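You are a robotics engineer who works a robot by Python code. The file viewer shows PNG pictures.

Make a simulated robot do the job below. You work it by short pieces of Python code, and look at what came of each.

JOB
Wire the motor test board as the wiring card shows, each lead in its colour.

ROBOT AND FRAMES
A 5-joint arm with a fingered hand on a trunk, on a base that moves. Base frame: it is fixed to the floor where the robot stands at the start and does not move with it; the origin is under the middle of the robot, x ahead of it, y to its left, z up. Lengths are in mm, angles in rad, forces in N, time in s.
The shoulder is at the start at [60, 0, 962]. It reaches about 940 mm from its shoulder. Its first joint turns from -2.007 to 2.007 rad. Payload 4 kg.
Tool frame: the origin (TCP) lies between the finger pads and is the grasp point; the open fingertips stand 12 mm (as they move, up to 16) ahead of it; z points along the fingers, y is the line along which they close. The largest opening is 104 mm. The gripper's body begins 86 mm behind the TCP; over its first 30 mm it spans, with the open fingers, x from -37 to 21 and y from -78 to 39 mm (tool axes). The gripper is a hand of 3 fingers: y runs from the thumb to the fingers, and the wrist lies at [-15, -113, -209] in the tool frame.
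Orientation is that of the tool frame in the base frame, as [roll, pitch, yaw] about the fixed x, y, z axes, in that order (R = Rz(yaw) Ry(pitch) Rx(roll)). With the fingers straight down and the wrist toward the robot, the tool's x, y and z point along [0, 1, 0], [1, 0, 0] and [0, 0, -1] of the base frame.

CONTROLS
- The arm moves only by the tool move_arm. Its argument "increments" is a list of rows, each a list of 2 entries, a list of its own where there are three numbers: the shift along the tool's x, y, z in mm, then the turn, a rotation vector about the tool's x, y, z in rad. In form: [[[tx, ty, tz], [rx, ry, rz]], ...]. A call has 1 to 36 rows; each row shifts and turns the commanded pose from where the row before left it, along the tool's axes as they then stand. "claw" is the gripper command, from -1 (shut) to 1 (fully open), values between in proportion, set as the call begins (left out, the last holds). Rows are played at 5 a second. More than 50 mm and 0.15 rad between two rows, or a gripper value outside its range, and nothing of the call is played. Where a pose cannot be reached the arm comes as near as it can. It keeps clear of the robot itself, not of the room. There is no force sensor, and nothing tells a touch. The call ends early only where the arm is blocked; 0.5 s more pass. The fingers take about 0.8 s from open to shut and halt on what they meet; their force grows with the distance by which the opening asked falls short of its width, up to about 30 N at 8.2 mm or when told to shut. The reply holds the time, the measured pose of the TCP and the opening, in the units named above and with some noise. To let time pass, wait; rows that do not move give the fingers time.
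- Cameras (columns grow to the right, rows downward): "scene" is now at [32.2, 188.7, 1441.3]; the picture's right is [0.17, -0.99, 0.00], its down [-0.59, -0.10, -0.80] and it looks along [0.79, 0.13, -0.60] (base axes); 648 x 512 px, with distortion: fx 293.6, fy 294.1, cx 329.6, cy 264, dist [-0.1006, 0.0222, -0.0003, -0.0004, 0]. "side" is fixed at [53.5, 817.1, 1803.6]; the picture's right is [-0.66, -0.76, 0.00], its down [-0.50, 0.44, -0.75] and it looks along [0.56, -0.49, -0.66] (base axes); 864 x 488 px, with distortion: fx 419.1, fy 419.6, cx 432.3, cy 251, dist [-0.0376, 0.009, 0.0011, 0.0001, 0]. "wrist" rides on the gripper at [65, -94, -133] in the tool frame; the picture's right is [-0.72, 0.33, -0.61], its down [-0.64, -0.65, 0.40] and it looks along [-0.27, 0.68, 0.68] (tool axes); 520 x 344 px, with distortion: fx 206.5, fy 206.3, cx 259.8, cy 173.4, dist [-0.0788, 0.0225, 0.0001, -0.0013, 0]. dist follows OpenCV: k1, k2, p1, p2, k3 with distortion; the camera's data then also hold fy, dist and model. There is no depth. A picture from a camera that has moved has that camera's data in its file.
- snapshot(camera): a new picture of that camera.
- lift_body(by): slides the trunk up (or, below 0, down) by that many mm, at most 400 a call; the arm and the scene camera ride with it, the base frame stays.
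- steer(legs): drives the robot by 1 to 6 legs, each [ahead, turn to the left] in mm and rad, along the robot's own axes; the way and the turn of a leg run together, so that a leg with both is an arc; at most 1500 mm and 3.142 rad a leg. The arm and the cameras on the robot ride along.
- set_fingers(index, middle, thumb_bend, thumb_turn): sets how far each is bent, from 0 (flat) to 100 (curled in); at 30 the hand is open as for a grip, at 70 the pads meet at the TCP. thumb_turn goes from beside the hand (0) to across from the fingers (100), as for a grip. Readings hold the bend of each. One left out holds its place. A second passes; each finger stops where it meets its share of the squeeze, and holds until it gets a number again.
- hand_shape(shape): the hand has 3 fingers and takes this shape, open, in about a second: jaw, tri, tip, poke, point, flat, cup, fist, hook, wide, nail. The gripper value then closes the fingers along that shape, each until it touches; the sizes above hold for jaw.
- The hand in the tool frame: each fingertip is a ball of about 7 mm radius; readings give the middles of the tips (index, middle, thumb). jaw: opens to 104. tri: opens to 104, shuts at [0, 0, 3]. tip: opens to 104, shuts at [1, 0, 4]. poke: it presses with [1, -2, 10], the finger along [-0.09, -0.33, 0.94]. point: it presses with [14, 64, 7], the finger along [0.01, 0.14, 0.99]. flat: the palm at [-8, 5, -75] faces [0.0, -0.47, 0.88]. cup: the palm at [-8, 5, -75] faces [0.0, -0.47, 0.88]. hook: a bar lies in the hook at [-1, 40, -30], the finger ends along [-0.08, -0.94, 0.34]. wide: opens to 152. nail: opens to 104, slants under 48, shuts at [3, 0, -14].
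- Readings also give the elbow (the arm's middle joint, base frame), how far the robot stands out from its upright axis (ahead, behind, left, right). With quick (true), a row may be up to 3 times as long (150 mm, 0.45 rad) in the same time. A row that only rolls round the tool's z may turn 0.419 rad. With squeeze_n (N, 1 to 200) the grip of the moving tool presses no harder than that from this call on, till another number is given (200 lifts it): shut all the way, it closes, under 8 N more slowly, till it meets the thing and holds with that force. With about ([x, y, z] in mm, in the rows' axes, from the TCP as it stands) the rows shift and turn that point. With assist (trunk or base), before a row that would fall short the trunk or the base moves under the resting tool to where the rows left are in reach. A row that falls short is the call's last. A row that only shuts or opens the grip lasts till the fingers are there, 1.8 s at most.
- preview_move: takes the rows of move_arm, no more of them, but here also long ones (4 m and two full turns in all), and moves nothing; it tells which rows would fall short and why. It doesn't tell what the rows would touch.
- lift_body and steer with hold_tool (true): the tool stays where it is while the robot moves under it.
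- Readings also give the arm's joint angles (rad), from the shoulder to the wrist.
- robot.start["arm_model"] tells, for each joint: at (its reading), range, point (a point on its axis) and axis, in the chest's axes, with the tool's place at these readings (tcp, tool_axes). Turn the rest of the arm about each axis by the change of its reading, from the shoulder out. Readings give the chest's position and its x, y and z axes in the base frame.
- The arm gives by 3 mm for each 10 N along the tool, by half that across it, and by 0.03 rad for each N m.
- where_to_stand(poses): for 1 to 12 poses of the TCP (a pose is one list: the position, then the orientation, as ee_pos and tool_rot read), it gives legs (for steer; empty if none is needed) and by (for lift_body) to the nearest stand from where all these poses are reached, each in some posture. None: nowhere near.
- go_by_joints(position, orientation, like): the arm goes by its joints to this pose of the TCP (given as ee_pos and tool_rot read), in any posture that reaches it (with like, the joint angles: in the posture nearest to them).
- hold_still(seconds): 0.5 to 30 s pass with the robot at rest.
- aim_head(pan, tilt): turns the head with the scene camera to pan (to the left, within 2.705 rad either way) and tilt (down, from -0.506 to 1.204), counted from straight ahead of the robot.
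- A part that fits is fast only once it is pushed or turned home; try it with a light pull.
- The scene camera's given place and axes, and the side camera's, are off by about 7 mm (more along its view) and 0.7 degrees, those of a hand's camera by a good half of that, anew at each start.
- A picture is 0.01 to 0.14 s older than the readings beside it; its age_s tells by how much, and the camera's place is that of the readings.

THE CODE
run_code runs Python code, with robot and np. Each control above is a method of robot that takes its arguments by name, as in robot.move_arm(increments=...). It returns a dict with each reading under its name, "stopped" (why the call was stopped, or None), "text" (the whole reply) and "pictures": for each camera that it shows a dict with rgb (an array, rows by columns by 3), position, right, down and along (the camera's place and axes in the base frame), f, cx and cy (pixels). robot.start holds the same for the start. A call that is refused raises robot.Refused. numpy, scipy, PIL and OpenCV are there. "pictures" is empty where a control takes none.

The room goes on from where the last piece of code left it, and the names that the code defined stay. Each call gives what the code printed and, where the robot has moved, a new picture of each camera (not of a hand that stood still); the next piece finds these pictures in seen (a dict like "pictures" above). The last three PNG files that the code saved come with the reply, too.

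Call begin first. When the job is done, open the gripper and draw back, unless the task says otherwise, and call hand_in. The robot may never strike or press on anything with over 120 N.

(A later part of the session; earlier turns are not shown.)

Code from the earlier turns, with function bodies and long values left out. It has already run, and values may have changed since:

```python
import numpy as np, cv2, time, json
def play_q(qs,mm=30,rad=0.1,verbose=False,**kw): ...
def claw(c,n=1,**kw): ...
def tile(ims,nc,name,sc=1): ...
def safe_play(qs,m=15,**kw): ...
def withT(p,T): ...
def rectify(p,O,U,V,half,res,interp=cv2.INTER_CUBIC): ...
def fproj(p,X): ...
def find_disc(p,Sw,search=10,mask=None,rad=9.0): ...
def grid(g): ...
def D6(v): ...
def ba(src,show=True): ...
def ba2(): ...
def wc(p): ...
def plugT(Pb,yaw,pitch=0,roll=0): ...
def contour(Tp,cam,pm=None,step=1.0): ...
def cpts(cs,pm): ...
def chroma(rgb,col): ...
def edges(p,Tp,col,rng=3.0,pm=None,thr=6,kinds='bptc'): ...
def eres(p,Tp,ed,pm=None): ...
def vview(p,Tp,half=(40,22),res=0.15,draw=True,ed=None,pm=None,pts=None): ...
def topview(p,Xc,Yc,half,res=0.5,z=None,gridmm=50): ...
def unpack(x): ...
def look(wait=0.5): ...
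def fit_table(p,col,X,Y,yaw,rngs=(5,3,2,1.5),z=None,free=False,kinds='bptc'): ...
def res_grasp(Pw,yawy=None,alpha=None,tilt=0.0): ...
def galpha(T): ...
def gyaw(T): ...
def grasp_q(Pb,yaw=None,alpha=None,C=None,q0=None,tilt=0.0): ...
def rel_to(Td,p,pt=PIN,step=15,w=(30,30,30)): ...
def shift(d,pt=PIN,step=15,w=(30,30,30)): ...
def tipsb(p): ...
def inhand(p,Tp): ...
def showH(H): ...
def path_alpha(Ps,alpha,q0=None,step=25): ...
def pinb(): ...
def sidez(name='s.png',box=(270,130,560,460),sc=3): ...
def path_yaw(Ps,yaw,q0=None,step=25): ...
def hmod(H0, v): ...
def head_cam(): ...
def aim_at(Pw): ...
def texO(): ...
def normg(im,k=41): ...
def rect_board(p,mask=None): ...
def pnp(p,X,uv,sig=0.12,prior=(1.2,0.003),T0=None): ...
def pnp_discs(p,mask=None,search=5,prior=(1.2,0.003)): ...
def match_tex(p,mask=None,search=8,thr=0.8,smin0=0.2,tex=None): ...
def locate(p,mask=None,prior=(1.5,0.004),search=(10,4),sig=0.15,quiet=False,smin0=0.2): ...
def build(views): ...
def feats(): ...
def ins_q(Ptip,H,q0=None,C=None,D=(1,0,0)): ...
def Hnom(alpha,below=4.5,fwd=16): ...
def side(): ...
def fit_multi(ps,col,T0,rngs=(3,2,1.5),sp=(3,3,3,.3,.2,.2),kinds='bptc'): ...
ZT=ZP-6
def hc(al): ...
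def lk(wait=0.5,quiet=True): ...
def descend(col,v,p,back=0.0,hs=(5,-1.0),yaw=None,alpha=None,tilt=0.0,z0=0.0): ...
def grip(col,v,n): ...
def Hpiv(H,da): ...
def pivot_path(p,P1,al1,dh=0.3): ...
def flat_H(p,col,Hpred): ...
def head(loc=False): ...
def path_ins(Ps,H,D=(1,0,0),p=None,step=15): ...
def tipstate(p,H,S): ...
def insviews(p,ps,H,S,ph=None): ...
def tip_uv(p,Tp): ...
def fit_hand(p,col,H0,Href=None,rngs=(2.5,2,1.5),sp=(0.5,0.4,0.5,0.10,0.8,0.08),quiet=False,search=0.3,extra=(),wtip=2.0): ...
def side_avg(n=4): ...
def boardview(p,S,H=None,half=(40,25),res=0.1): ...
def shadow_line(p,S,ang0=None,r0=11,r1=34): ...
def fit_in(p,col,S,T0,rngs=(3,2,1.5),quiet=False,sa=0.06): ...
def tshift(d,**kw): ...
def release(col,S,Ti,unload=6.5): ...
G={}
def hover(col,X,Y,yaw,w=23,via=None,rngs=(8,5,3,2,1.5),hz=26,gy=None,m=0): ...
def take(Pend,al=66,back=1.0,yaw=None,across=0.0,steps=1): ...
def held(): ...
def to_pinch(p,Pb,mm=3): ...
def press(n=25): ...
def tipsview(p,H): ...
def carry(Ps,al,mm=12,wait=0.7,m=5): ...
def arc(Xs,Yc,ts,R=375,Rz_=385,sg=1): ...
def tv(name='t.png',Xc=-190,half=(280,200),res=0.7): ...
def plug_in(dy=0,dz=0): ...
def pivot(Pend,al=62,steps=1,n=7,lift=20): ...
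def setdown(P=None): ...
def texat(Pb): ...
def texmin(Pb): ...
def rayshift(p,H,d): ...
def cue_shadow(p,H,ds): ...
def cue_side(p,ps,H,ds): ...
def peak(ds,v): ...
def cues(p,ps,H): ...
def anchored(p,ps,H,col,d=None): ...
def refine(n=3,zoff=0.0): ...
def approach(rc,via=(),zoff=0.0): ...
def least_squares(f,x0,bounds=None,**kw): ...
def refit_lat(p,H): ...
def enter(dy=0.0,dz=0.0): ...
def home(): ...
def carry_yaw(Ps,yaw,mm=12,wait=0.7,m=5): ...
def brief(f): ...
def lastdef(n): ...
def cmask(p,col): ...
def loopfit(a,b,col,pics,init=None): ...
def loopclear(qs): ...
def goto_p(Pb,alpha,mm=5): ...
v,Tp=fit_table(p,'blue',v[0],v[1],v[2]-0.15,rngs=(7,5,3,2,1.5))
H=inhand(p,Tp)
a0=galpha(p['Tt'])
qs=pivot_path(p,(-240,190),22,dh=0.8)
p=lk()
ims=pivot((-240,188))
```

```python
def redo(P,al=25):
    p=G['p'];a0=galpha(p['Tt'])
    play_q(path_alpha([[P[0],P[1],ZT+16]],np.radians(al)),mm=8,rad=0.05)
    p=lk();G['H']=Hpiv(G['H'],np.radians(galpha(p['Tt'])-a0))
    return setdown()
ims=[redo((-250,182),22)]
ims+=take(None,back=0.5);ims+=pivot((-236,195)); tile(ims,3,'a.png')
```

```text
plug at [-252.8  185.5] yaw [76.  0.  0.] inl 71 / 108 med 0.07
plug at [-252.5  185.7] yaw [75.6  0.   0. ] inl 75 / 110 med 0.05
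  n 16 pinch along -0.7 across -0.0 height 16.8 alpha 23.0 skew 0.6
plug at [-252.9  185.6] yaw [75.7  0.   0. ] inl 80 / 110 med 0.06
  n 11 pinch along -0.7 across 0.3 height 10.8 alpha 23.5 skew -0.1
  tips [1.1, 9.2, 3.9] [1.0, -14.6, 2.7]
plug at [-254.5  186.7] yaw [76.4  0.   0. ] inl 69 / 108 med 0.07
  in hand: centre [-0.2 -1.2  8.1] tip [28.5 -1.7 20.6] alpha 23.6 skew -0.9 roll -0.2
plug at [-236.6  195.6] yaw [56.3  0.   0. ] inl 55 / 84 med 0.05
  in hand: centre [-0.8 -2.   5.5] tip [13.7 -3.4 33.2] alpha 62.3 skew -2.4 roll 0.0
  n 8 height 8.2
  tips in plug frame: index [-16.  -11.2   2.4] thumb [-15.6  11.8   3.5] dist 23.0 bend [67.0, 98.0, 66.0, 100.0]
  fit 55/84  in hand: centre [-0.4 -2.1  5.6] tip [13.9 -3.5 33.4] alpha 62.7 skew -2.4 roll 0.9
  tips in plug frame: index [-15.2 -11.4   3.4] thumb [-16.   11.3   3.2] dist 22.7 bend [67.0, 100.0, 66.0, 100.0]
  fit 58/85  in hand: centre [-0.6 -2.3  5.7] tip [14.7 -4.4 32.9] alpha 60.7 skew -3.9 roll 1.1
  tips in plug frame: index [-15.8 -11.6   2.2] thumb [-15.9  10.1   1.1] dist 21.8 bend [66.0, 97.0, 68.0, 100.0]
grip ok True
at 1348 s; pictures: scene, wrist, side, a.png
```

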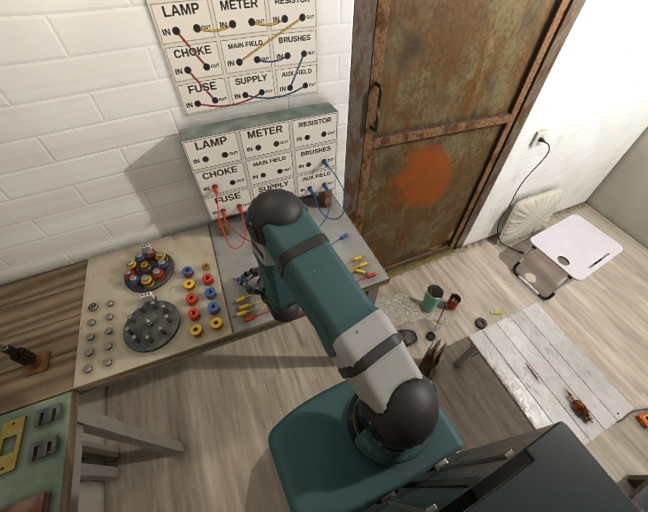

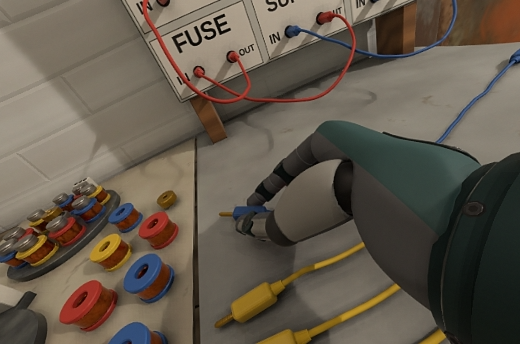

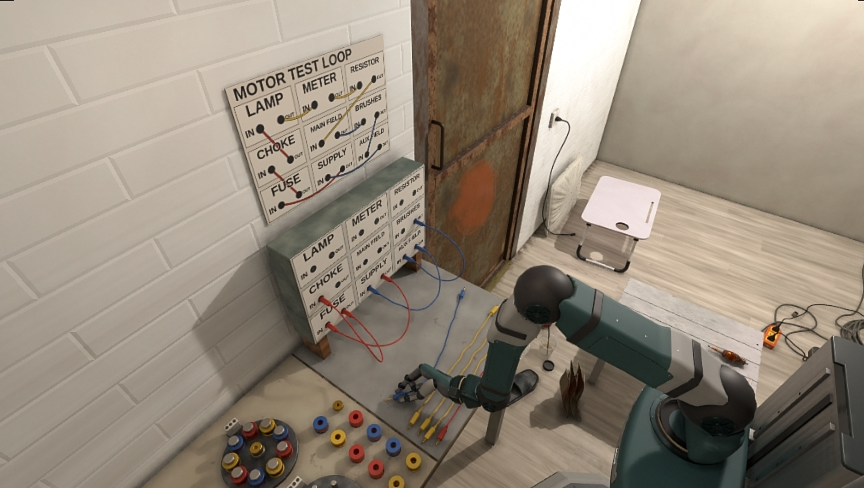

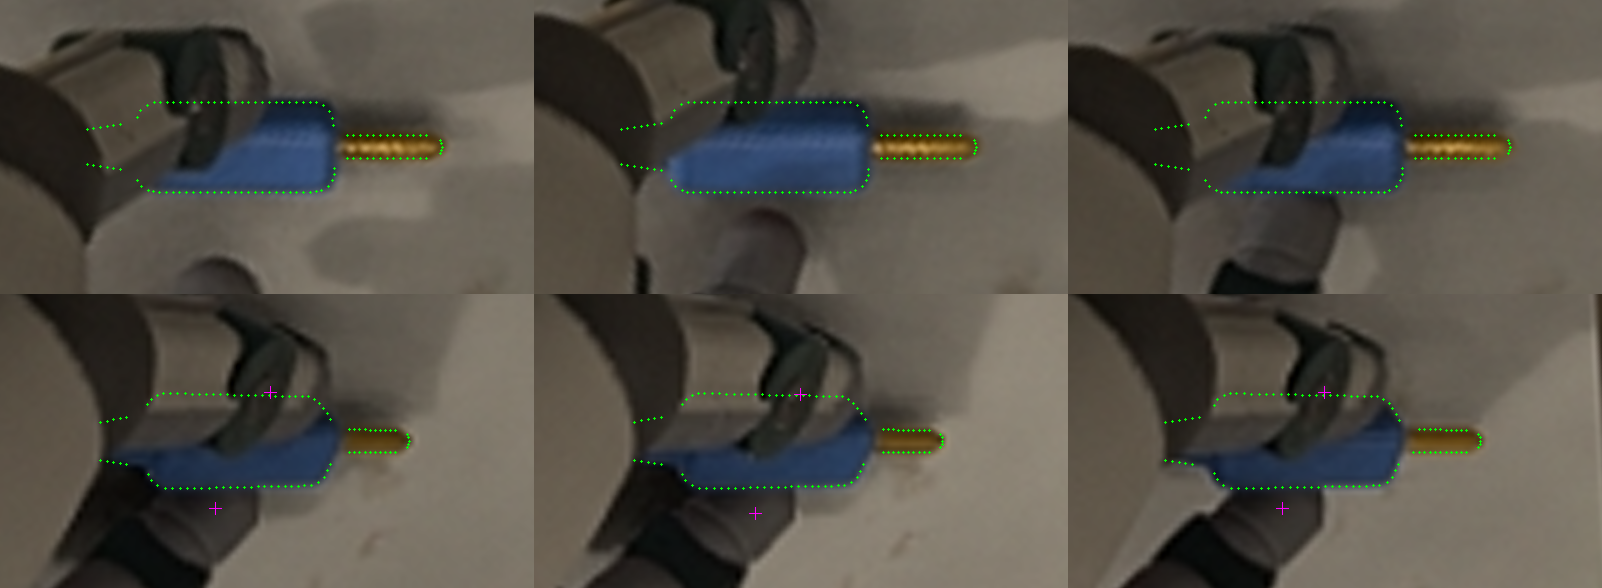

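```python
r=carry(arc((-243,-238),-185,[12,25,38],R=372),72)
r=carry(arc((-230,-215),-185,[50,62,75],R=366)+[[-210,-100,ZT+455]],88,wait=1.0)
r=carry([[-205,130,1275]],90,mm=10,wait=3)
sidez('s.png')
```

```text
fit 62/88  in hand: centre [-0.2 -2.3  5.7] tip [16.4 -4.1 32.2] alpha 57.8 skew -3.2 roll 2.9
  at [-240.  108. 1063.] tips dist 22.5
  fit 55/89  in hand: centre [-0.2 -2.2  5.8] tip [17.8 -3.7 31.3] alpha 54.7 skew -2.8 roll 0.7
  at [-209. -101. 1279.] tips dist 22.5
  fit 61/88  in hand: centre [-0.1 -2.3  5.9] tip [19.1 -3.7 30.6] alpha 52.3 skew -2.6 roll 1.9
  at [-205.  128. 1276.] tips dist 22.5
at 1372 s; pictures: scene, wrist, side, s.png
```

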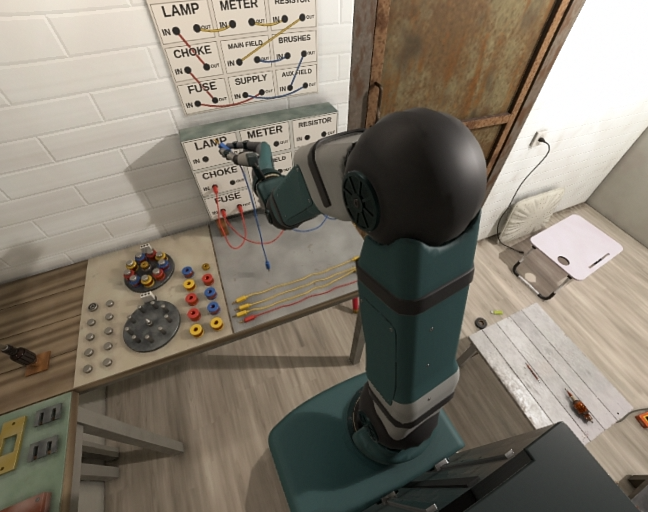

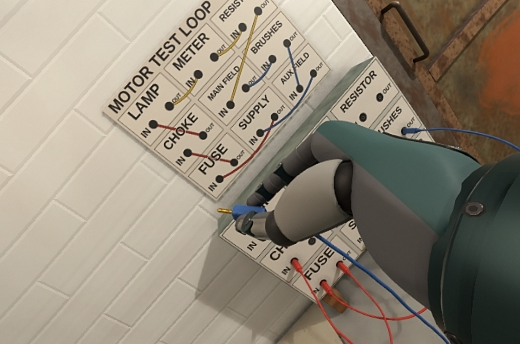

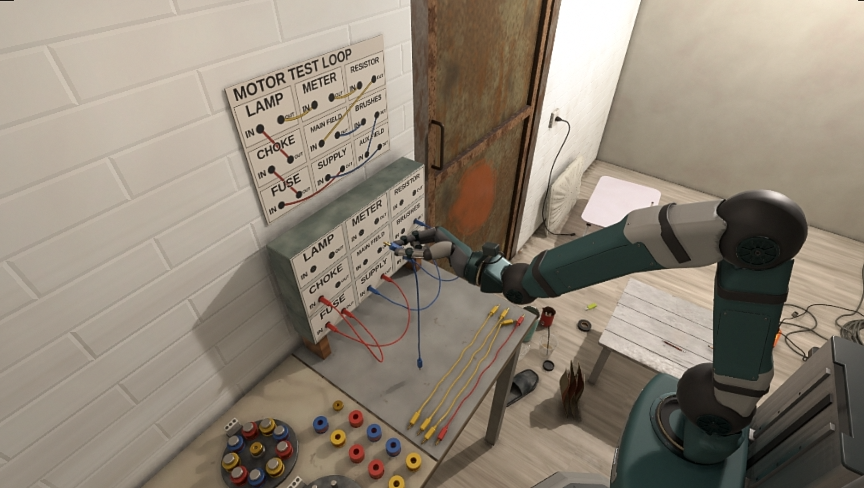

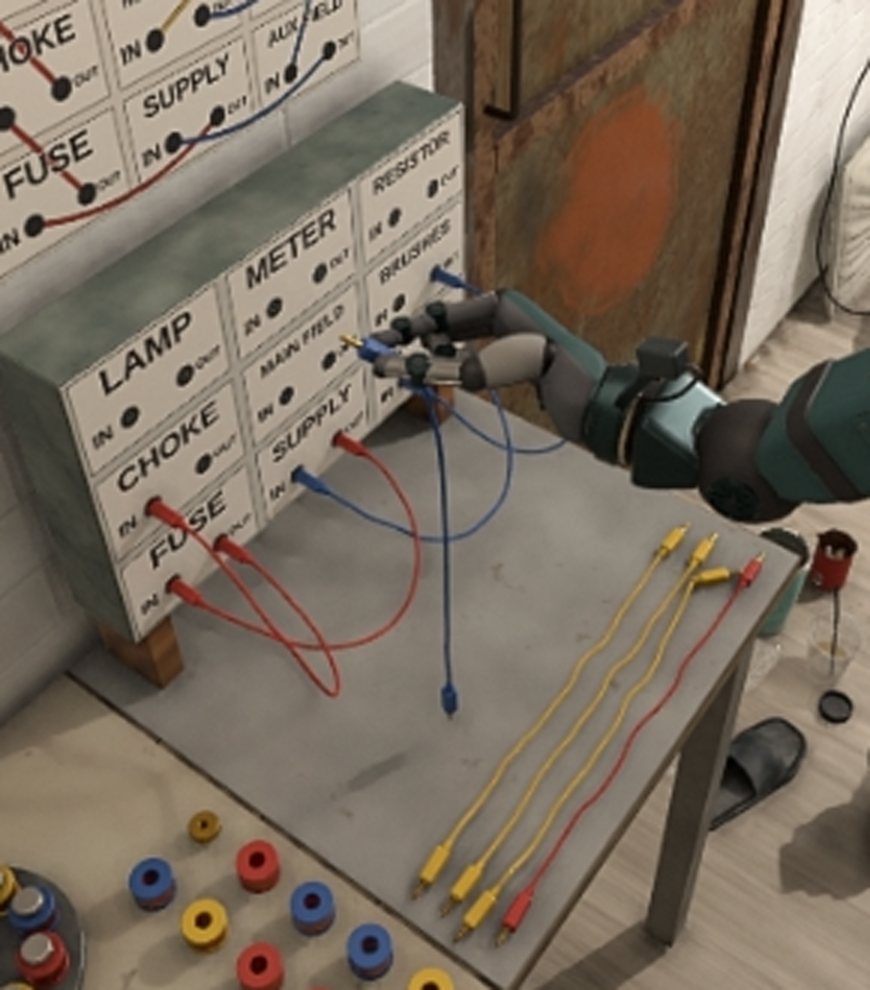

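```python
Ps=[[-205,120,1243]]+arc((-208,-200),92,[85,75,65,56],R=400,Rz_=405,sg=-1)+[[-195,-170,1100]]
r=carry(Ps,78,mm=9)
tv('t.png')
```

```text
fit 58/88  in hand: centre [-0.1 -2.3  5.9] tip [19.3 -3.4 30.5] alpha 51.8 skew -2.0 roll 1.4
  at [-195. -170. 1102.] tips dist 22.5
at 1384 s; pictures: scene, wrist, side, t.png
```

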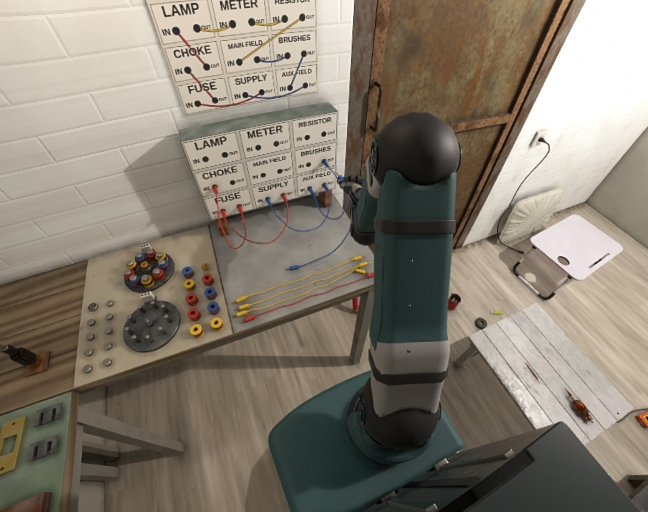

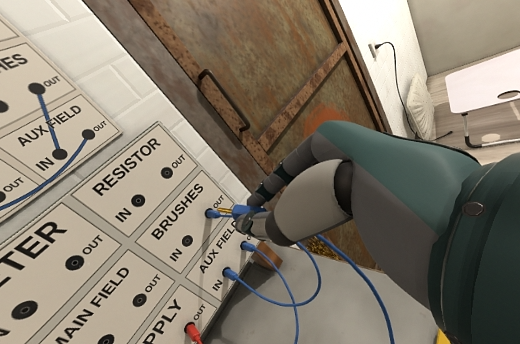

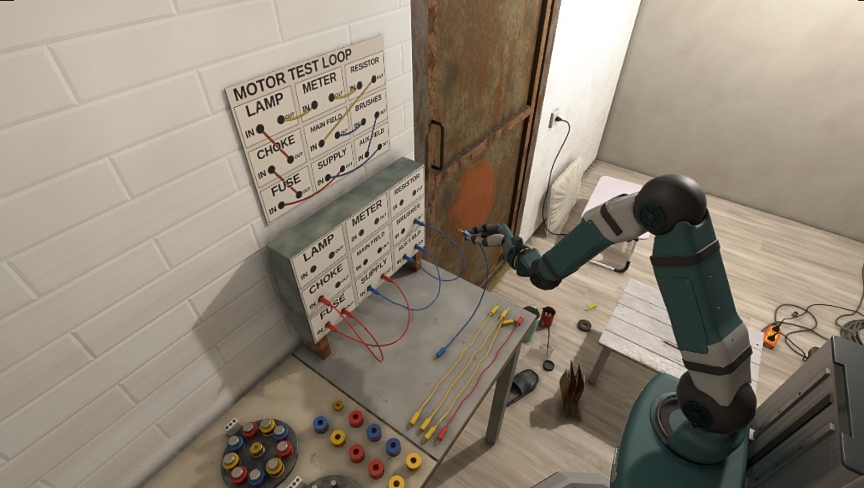

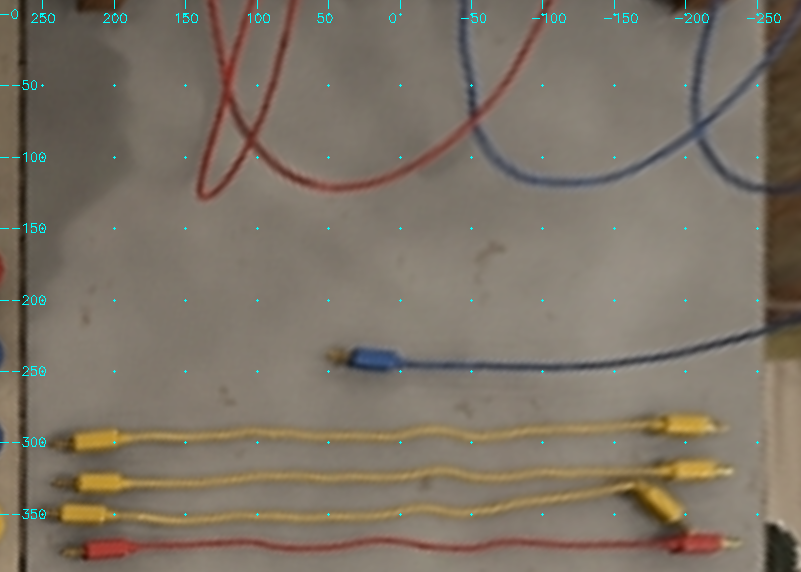

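```python
ims=approach((1,4),via=[[-130,-128,1075],[-70,-128,1050]])
tile(ims,3,'c.png'); tv('t.png')
```

```text
{'board': (49.8, 'th'), 'wall': (134.8, 'th'), 'table': (203.7, 'mpip'), 'spools': (432.9, 'wrist'), 'feet': (135.7, 'dip')} [0.283 0.774 1.371 0.322 1.945]
  fit 53/91  in hand: centre [-0.4 -2.1  5.6] tip [19.8 -4.2 29.5] alpha 49.8 skew -3.8 roll -0.1
  tip rel socket [-28.25   0.55   1.97] yaw 0.3 pitch 2.7 n 36 pinch [-60.7  -2.6   0.7]
  fit 59/91  in hand: centre [-0.2 -2.3  5.7] tip [19.7 -3.8 29.8] alpha 50.4 skew -2.9 roll 1.5
  tip rel socket [-5.33 -0.12 -1.78] yaw -0.2 pitch -1.0 n 46 pinch [-38.   -3.1  -1.1]
  cues toward camera: shadow -1.6 (0.17)  side chroma -0.5 (12)  side blue -0.8 (51)
  fit 58/92  in hand: centre [-0.2 -1.9  6.6] tip [19.3 -3.1 31. ] alpha 51.3 skew -2.2 roll 0.7
  tip rel socket [-4.68  0.01 -3.07] yaw -0.0 pitch -2.1 n 46 pinch [-38.   -3.1  -1.1]
  fit 59/92  in hand: centre [-0.4 -1.8  6.5] tip [19.3 -3.2 30.8] alpha 51.1 skew -2.4 roll 0.6
  cues toward camera: shadow -0.3 (0.19)  side chroma 0.3 (13)  side blue -0.0 (46)
  fit 59/92  in hand: centre [-0.6 -1.6  6.8] tip [19.2 -3.  31. ] alpha 50.7 skew -2.7 roll 0.4
  tip rel socket [-6.06 -0.67 -0.35] yaw -0.2 pitch 0.5 n 41 pinch [-39.4  -3.7   0.7]
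at 1393 s; pictures: scene, wrist, side, t.png
```

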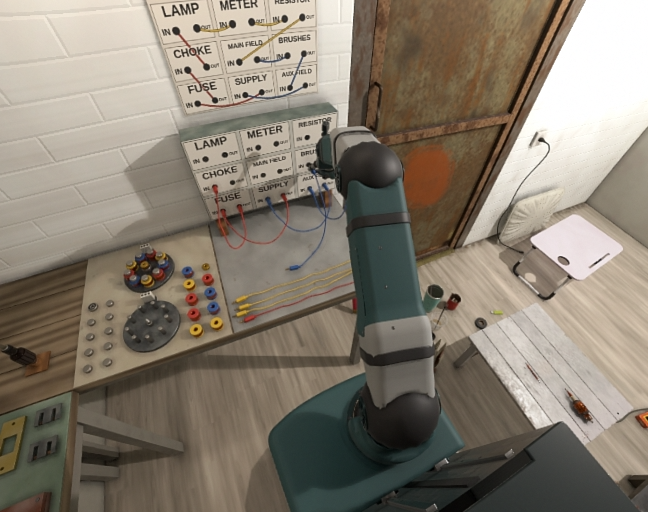

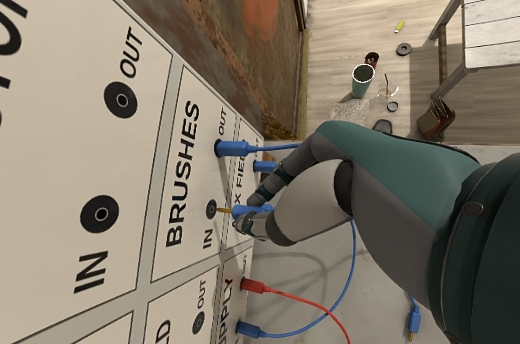

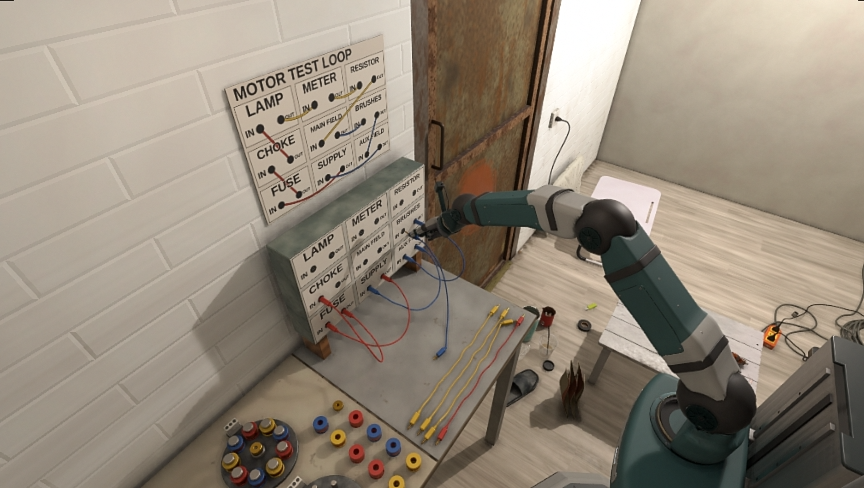

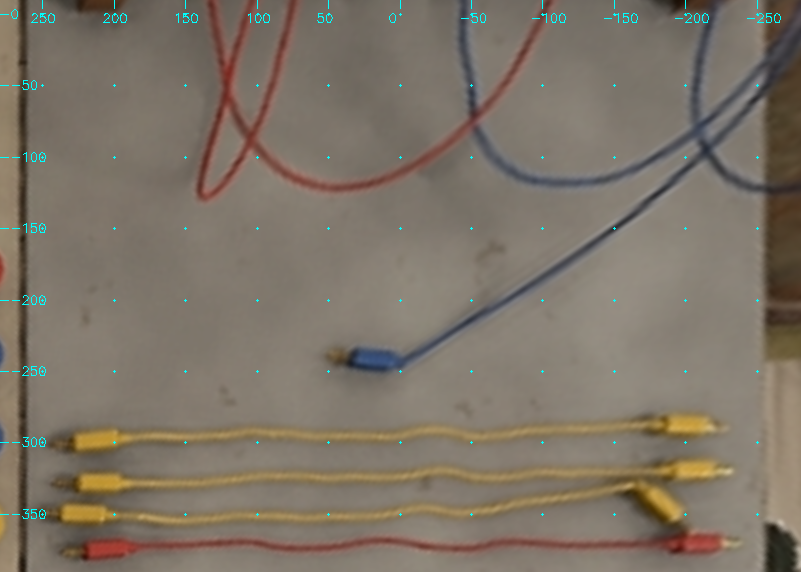

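```python
plug_in(); tv('t.png')
```

```text
tip rel socket [-1.61  0.41  0.53] yaw -0.1 pitch 0.0 n 38 pinch [-34.8  -2.6   1.9]
  tip rel socket [3.67 0.46 1.56] yaw -0.1 pitch 0.1 n 45 pinch [-29.6  -2.6   2.9]
  in socket: gap 12.8 yaw -1.0 pitch 0.5 roll 42 off [0. 0.] inl 47 pinch [-29.6  -2.6   2.9]
  in socket: gap 11.4 yaw -0.7 pitch 0.6 roll 41 off [0. 0.] inl 45 pinch [-27.3  -2.7   2.8]
  in socket: gap 8.1 yaw -1.2 pitch 1.0 roll 41 off [-0. -0.] inl 39 pinch [-23.4  -2.5   2.4]
  in socket: gap 7.0 yaw -0.5 pitch 1.1 roll 38 off [-0.1 -0. ] inl 34 pinch [-21.6  -2.8   2.8]
  lag 2.6 slip 2.1
  in socket: gap 7.4 yaw 0.8 pitch 1.4 roll 37 off [-0.1 -0. ] inl 39 pinch [-21.7  -2.7   2.8]
  in socket: gap 7.4 yaw 0.5 pitch 0.3 roll 34 off [-0.1 -0. ] inl 56 pinch [-29.4   0.4   0.6]
  in socket: gap 7.6 yaw 0.4 pitch -1.2 roll 37 off [-0.2 -0. ] inl 47 pinch [-29.1   0.1   0.1]
  in socket: gap 6.6 yaw 1.1 pitch -2.1 roll 38 off [-0.2 -0. ] inl 44 pinch [-27.1  -0.3  -0.4]
  in socket: gap 5.6 yaw 2.0 pitch -2.8 roll 41 off [-0.3 -0. ] inl 46 pinch [-25.6  -1.   -0.2]
  in socket: gap 0.5 yaw 2.3 pitch -1.8 roll 44 off [-0.3  0. ] inl 43 pinch [-21.5  -0.7   0. ]
  lag 3.4 [[1.1, 10.4, 3.8], [-7.9, -2.5, -58.8], [-0.3, -10.2, 2.2]]
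  in socket: gap 0.0 yaw 2.1 pitch -3.2 roll 45 off [-0.1 -0. ] inl 55 pinch [-23.2  -1.3   0. ]
HOME (1, 4)
at 1419 s; pictures: scene, wrist, side, a.png, b.png, t.png
```

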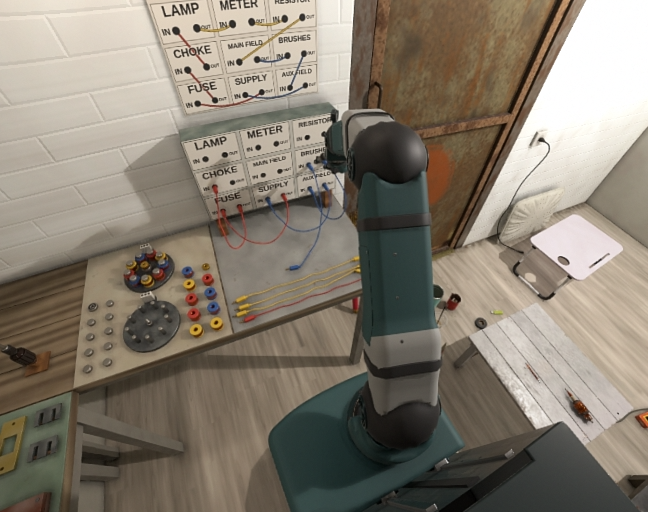

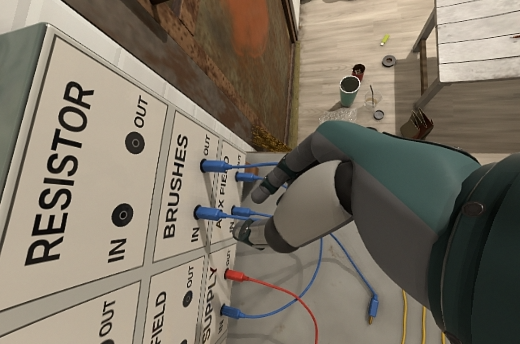

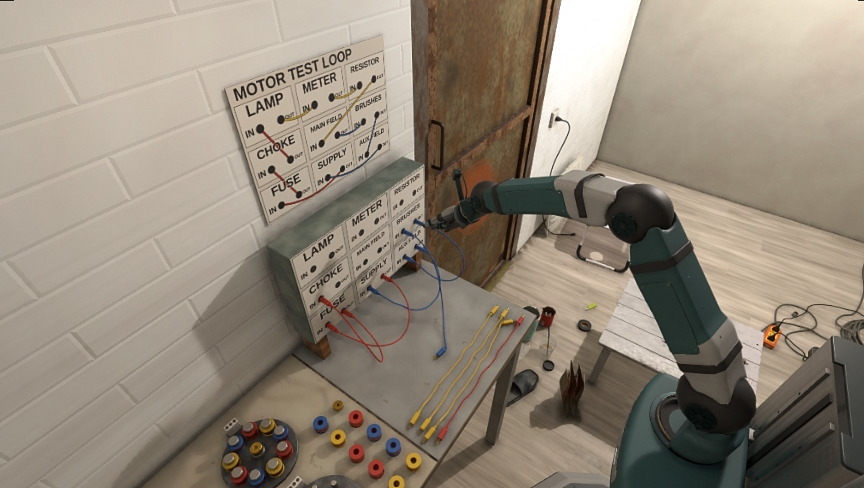

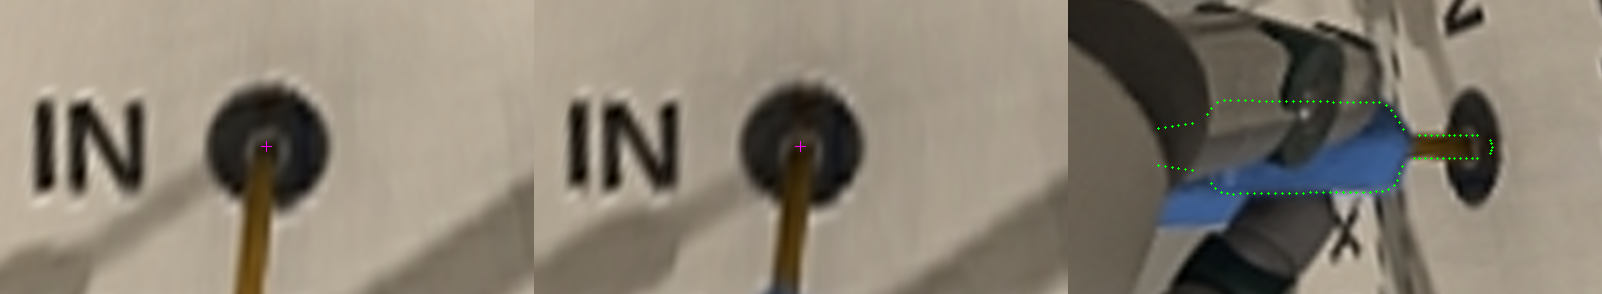

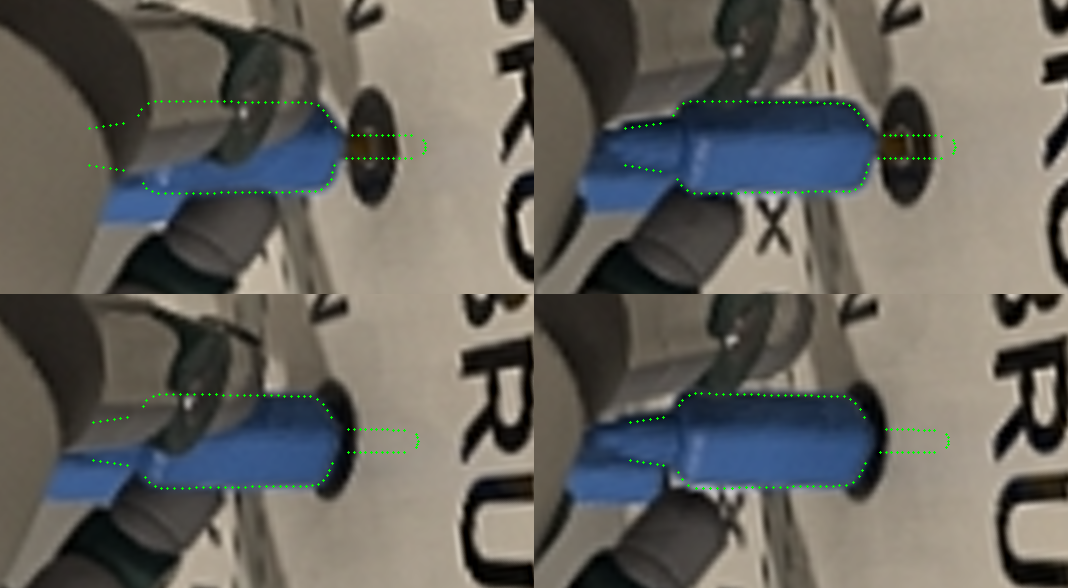

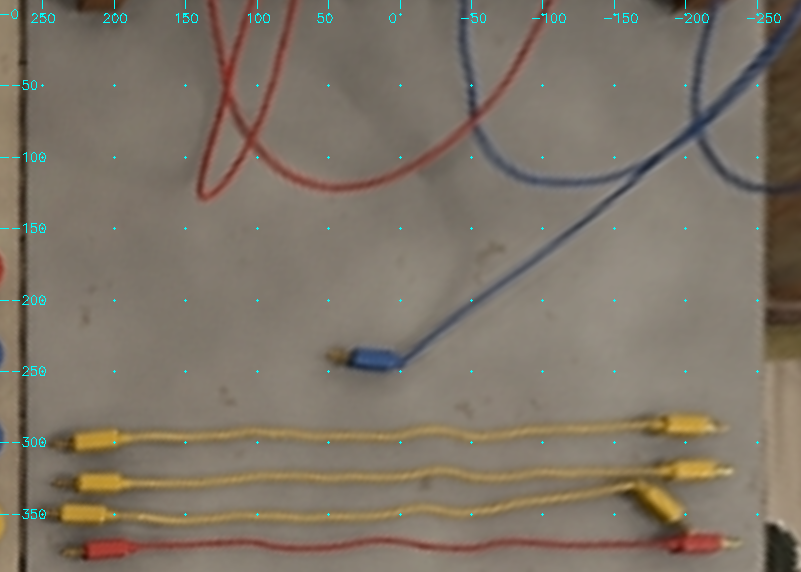

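```python
play_q(shift([-20,0,40]))
im=hover('blue',-241,20,87,w=22,via=[grasp_q([-220,-40,1110],alpha=0.7),grasp_q([-250,25,1000],alpha=0.2)])
ims=[im[:294,:534]]+take(None,back=0.5); tile(ims,3,'a.png')
```

```text
alpha 1 {'board': (104.9, 'idx'), 'wall': (189.9, 'idx'), 'table': (27.8, 'idx'), 'spools': (212.0, 'cam'), 'feet': (236.9, 'idx')}
plug at [-241.2   19.3] yaw [82.2  0.   0. ] inl 73 / 105 med 0.08
plug at [-240.4   19.4] yaw [82.4  0.   0. ] inl 82 / 105 med 0.1
  n 0 pinch along -0.6 across 0.2 height 14.5 alpha 4.3 skew -0.2
plug at [-239.9   19. ] yaw [82.3  0.   0. ] inl 82 / 105 med 0.15
  n 0 pinch along -1.0 across -0.4 height 9.9 alpha 4.2 skew -0.0
  tips [1.4, 11.2, 3.8] [0.2, -12.3, 3.2]
plug at [-240.6   19.5] yaw [83.  0.  0.] inl 64 / 105 med 0.1
  in hand: centre [ 1.6 -0.2  7.1] tip [32.8 -0.5  9.4] alpha 4.1 skew -0.7 roll -0.3
at 1432 s; pictures: scene, wrist, side, a.png
```

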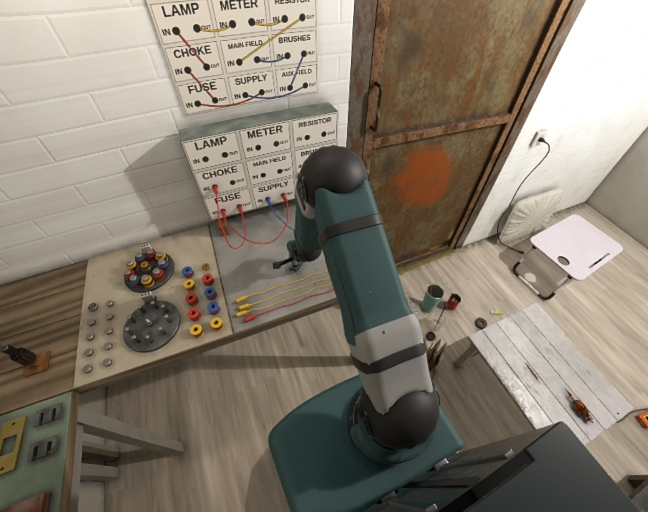

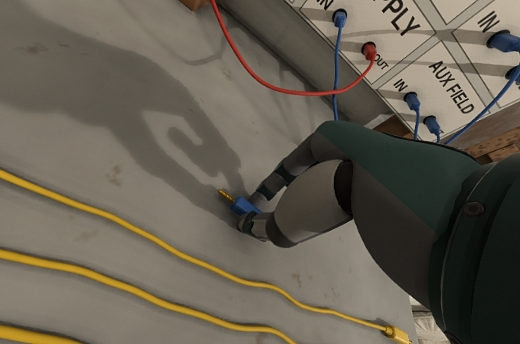

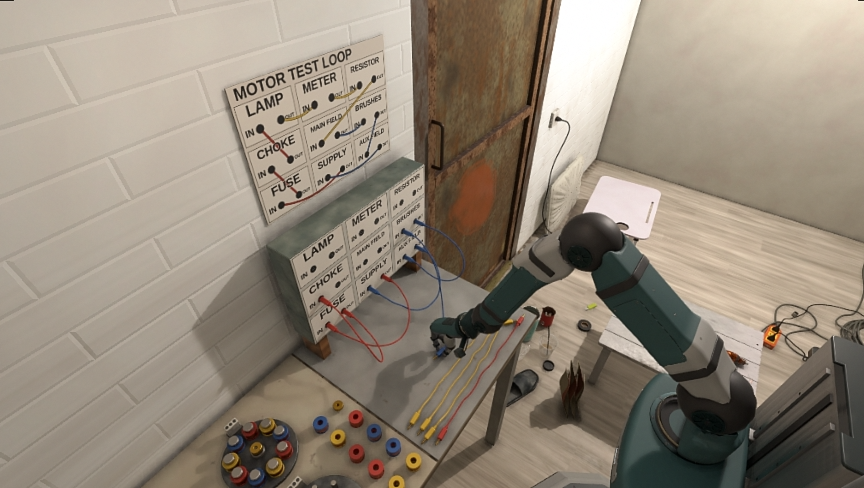

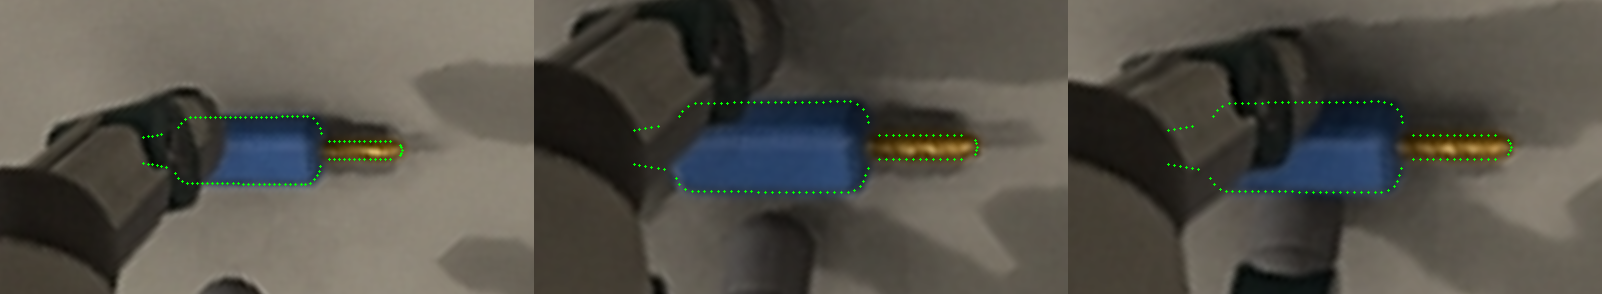

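```python
ims=pivot((-210,15)); tile(ims,3,'a.png')
```

```text
plug at [-206.6   17.6] yaw [35.7  0.   0. ] inl 53 / 84 med 0.11
  in hand: centre [0.3 0.4 8.7] tip [15.1  0.7 36.3] alpha 61.7 skew 0.5 roll 0.0
  n 19 height 8.8
  tips in plug frame: index [-18.2 -10.1   2.5] thumb [-19.6  12.1   3.8] dist 22.3 bend [65.0, 98.0, 67.0, 100.0]
  fit 61/86  in hand: centre [0.2 0.4 7.7] tip [16.9 -0.9 34.1] alpha 57.6 skew -2.4 roll 1.2
  tips in plug frame: index [-16.9  -8.8   2.5] thumb [-17.7  12.3   3.4] dist 21.1 bend [66.0, 100.0, 67.0, 100.0]
  fit 56/87  in hand: centre [-0.3 -0.2  7.9] tip [16.7 -2.9 34. ] alpha 57.0 skew -5.0 roll 4.0
  tips in plug frame: index [-17.2  -9.1   3.5] thumb [-18.5  12.    1.1] dist 21.3 bend [66.0, 100.0, 68.0, 100.0]
grip ok True
at 1447 s; pictures: scene, wrist, side, a.png
```

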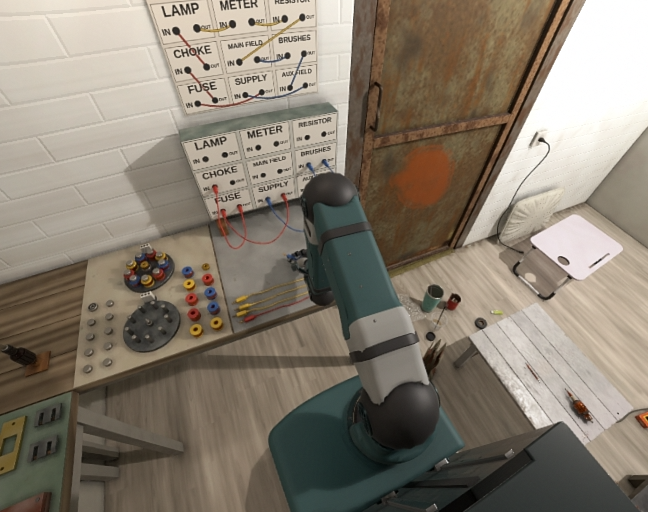

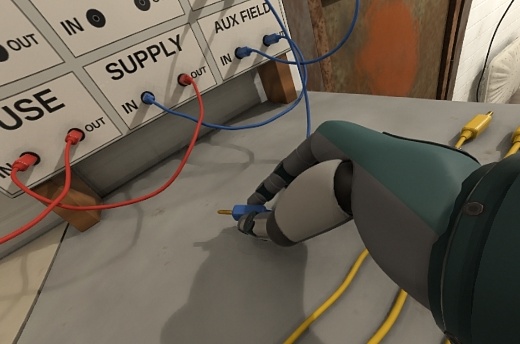

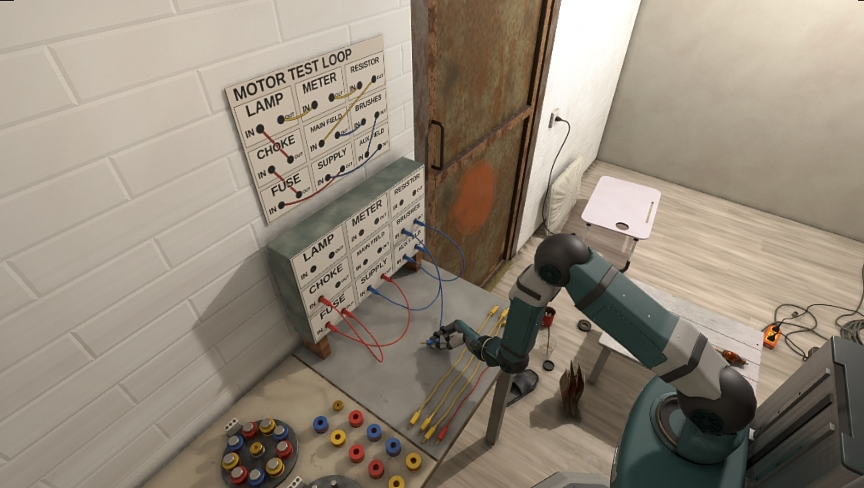

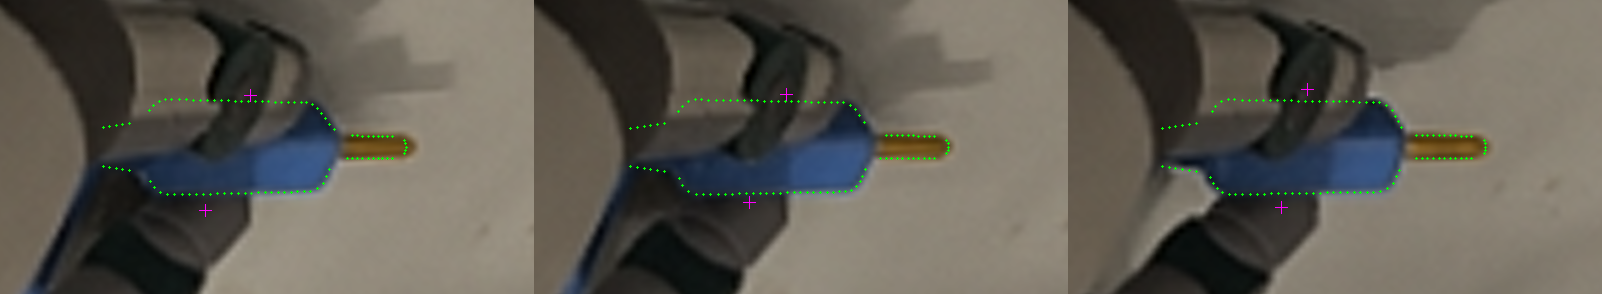

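```python
r=carry([[-225,10,900],[-220,5,1000]],70,mm=10)
ims=approach((1,3),via=[[-130,-15,1050],[-70,-25,1048]])
tile(ims,3,'c.png');sidez()
```

```text
fit 59/89  in hand: centre [ 0.1 -0.3  8.3] tip [18.  -1.4 33.9] alpha 55.0 skew -2.0 roll 5.0
  at [-220.    4. 1000.] tips dist 23.2
{'board': (51.8, 'th'), 'wall': (136.8, 'th'), 'table': (175.8, 'idx'), 'spools': (297.7, 'th'), 'feet': (186.3, 'pip')} [0.137 0.721 1.484 0.247 2.182]
  fit 60/88  in hand: centre [-0.4 -0.4  7.9] tip [17.7 -2.5 33.4] alpha 54.5 skew -3.9 roll 5.9
  tip rel socket [-27.57   1.12   1.59] yaw 0.7 pitch 1.8 n 52 pinch [-62.   -2.    2.6]
  fit 66/89  in hand: centre [-0.6 -0.3  7.8] tip [17.3 -2.2 33.5] alpha 55.2 skew -3.4 roll 5.1
  tip rel socket [-6.11 -0.34 -1.19] yaw 0.3 pitch -0.9 n 63 pinch [-40.3  -3.3   1.5]
  cues toward camera: shadow 1.4 (0.20)  side chroma 2.5 (13)  side blue 2.6 (62)
  fit 63/88  in hand: centre [-0.8 -0.7  6.7] tip [17.8 -3.1 31.8] alpha 53.5 skew -4.5 roll 5.7
  tip rel socket [-7.1  -0.75  0.5 ] yaw -0.3 pitch 1.0 n 63 pinch [-40.3  -3.3   1.5]
  fit 61/88  in hand: centre [-0.6 -0.7  6.8] tip [17.9 -2.5 32. ] alpha 53.6 skew -3.4 roll 5.2
  cues toward camera: shadow 0.1 (0.18)  side chroma 0.9 (12)  side blue 1.0 (60)
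  fit 61/88  in hand: centre [-0.4 -1.   6.5] tip [18.  -2.7 31.7] alpha 53.9 skew -3.2 roll 5.1
  tip rel socket [-6.31 -1.53  0.11] yaw -0.7 pitch -1.4 n 60 pinch [-39.5  -3.7   1.9]
  fit 63/88  in hand: centre [-0.3 -1.   6.6] tip [18.1 -2.5 31.8] alpha 53.9 skew -2.8 roll 4.8
  cues toward camera: shadow -0.1 (0.20)  side chroma 0.8 (12)  side blue 0.8 (62)
  fit 64/88  in hand: centre [-0.1 -1.2  6.3] tip [18.1 -2.5 31.8] alpha 54.4 skew -2.5 roll 4.4
  tip rel socket [-5.62  0.43 -0.56] yaw 0.1 pitch -0.9 n 56 pinch [-39.   -2.    0.6]
at 1463 s; pictures: scene, wrist, side, s.png
```

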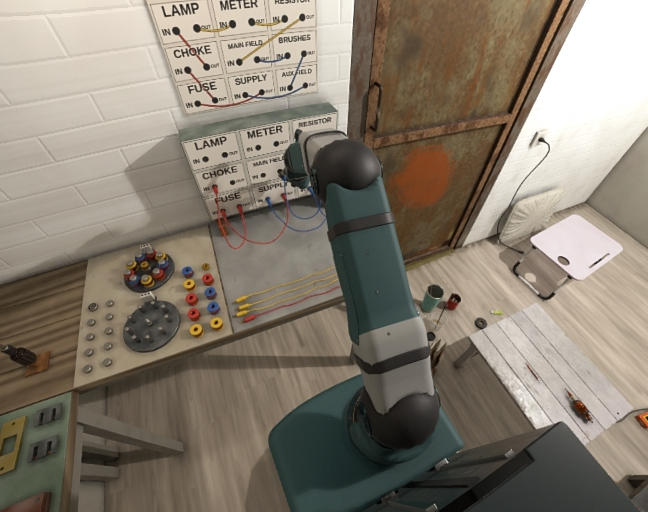

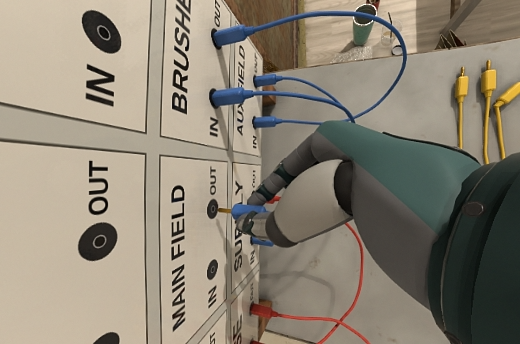

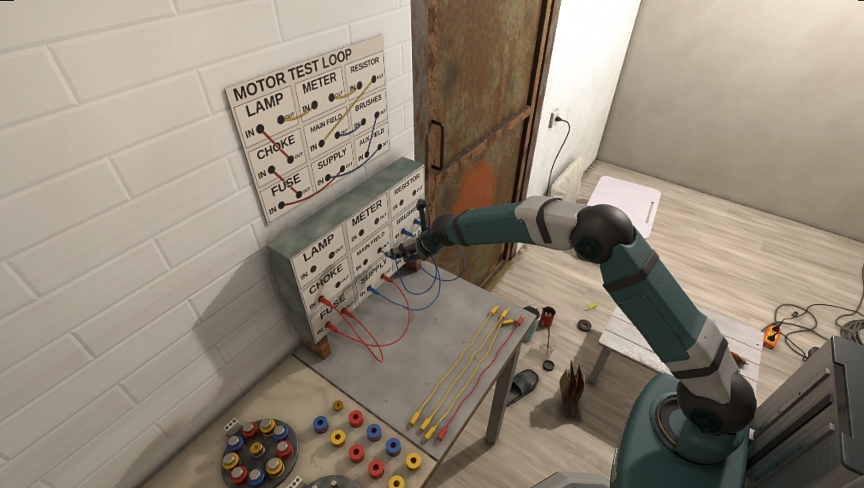

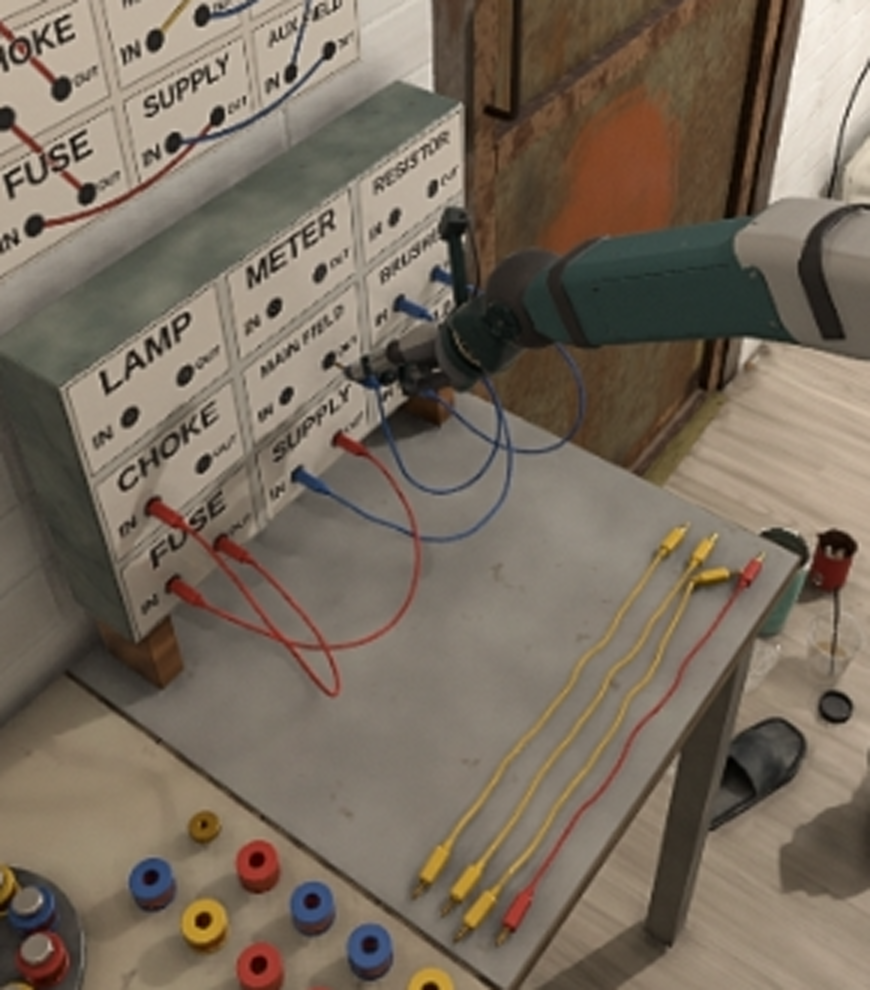

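```python
plug_in()
```

```text
tip rel socket [-1.88  0.73  0.1 ] yaw -0.0 pitch 0.0 n 57 pinch [-35.3  -1.7   0.7]
  tip rel socket [ 3.35 -0.12 -0.83] yaw -0.1 pitch 0.0 n 58 pinch [-30.1  -2.5  -0.2]
  in socket: gap 13.6 yaw 0.3 pitch -0.4 roll 46 off [-0.1 -0. ] inl 51 pinch [-30.1  -2.5  -0.2]
  in socket: gap 12.4 yaw 0.6 pitch -0.8 roll 41 off [-0.1 -0. ] inl 53 pinch [-28.   -1.8  -0.7]
  in socket: gap 7.6 yaw 0.8 pitch -0.9 roll 45 off [-0.2 -0. ] inl 40 pinch [-23.9  -2.    0.1]
  lag 0.8 slip 0.2
  in socket: gap 7.7 yaw 0.4 pitch -2.0 roll 46 off [-0.1 -0. ] inl 42 pinch [-24.3  -2.1   0.2]
  in socket: gap 7.3 yaw 0.8 pitch -0.3 roll 43 off [-0. -0.] inl 60 pinch [-29.3   0.1  -0.2]
  in socket: gap 7.1 yaw -0.0 pitch -0.4 roll 47 off [-0.1 -0. ] inl 50 pinch [-29.3  -0.2  -0.1]
  in socket: gap 5.9 yaw 0.1 pitch 0.2 roll 48 off [-0.1 -0. ] inl 45 pinch [-27.2  -0.4  -0.8]
  in socket: gap 4.5 yaw 0.6 pitch 0.6 roll 48 off [-0.1 -0. ] inl 44 pinch [-25.6  -0.9  -0.1]
  in socket: gap -0.1 yaw 0.0 pitch 0.8 roll 52 off [-0.1  0. ] inl 43 pinch [-21.5  -0.3  -0.1]
  lag 3.2 [[0.8, 9.6, 4.9], [-7.9, -2.0, -59.6], [-0.1, -11.1, 2.2]]
  in socket: gap -0.1 yaw 0.4 pitch -1.6 roll 56 off [ 0. -0.] inl 59 pinch [-23.7  -0.    0.6]
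HOME (1, 3)
at 1487 s; pictures: scene, wrist, side, a.png, b.png
```

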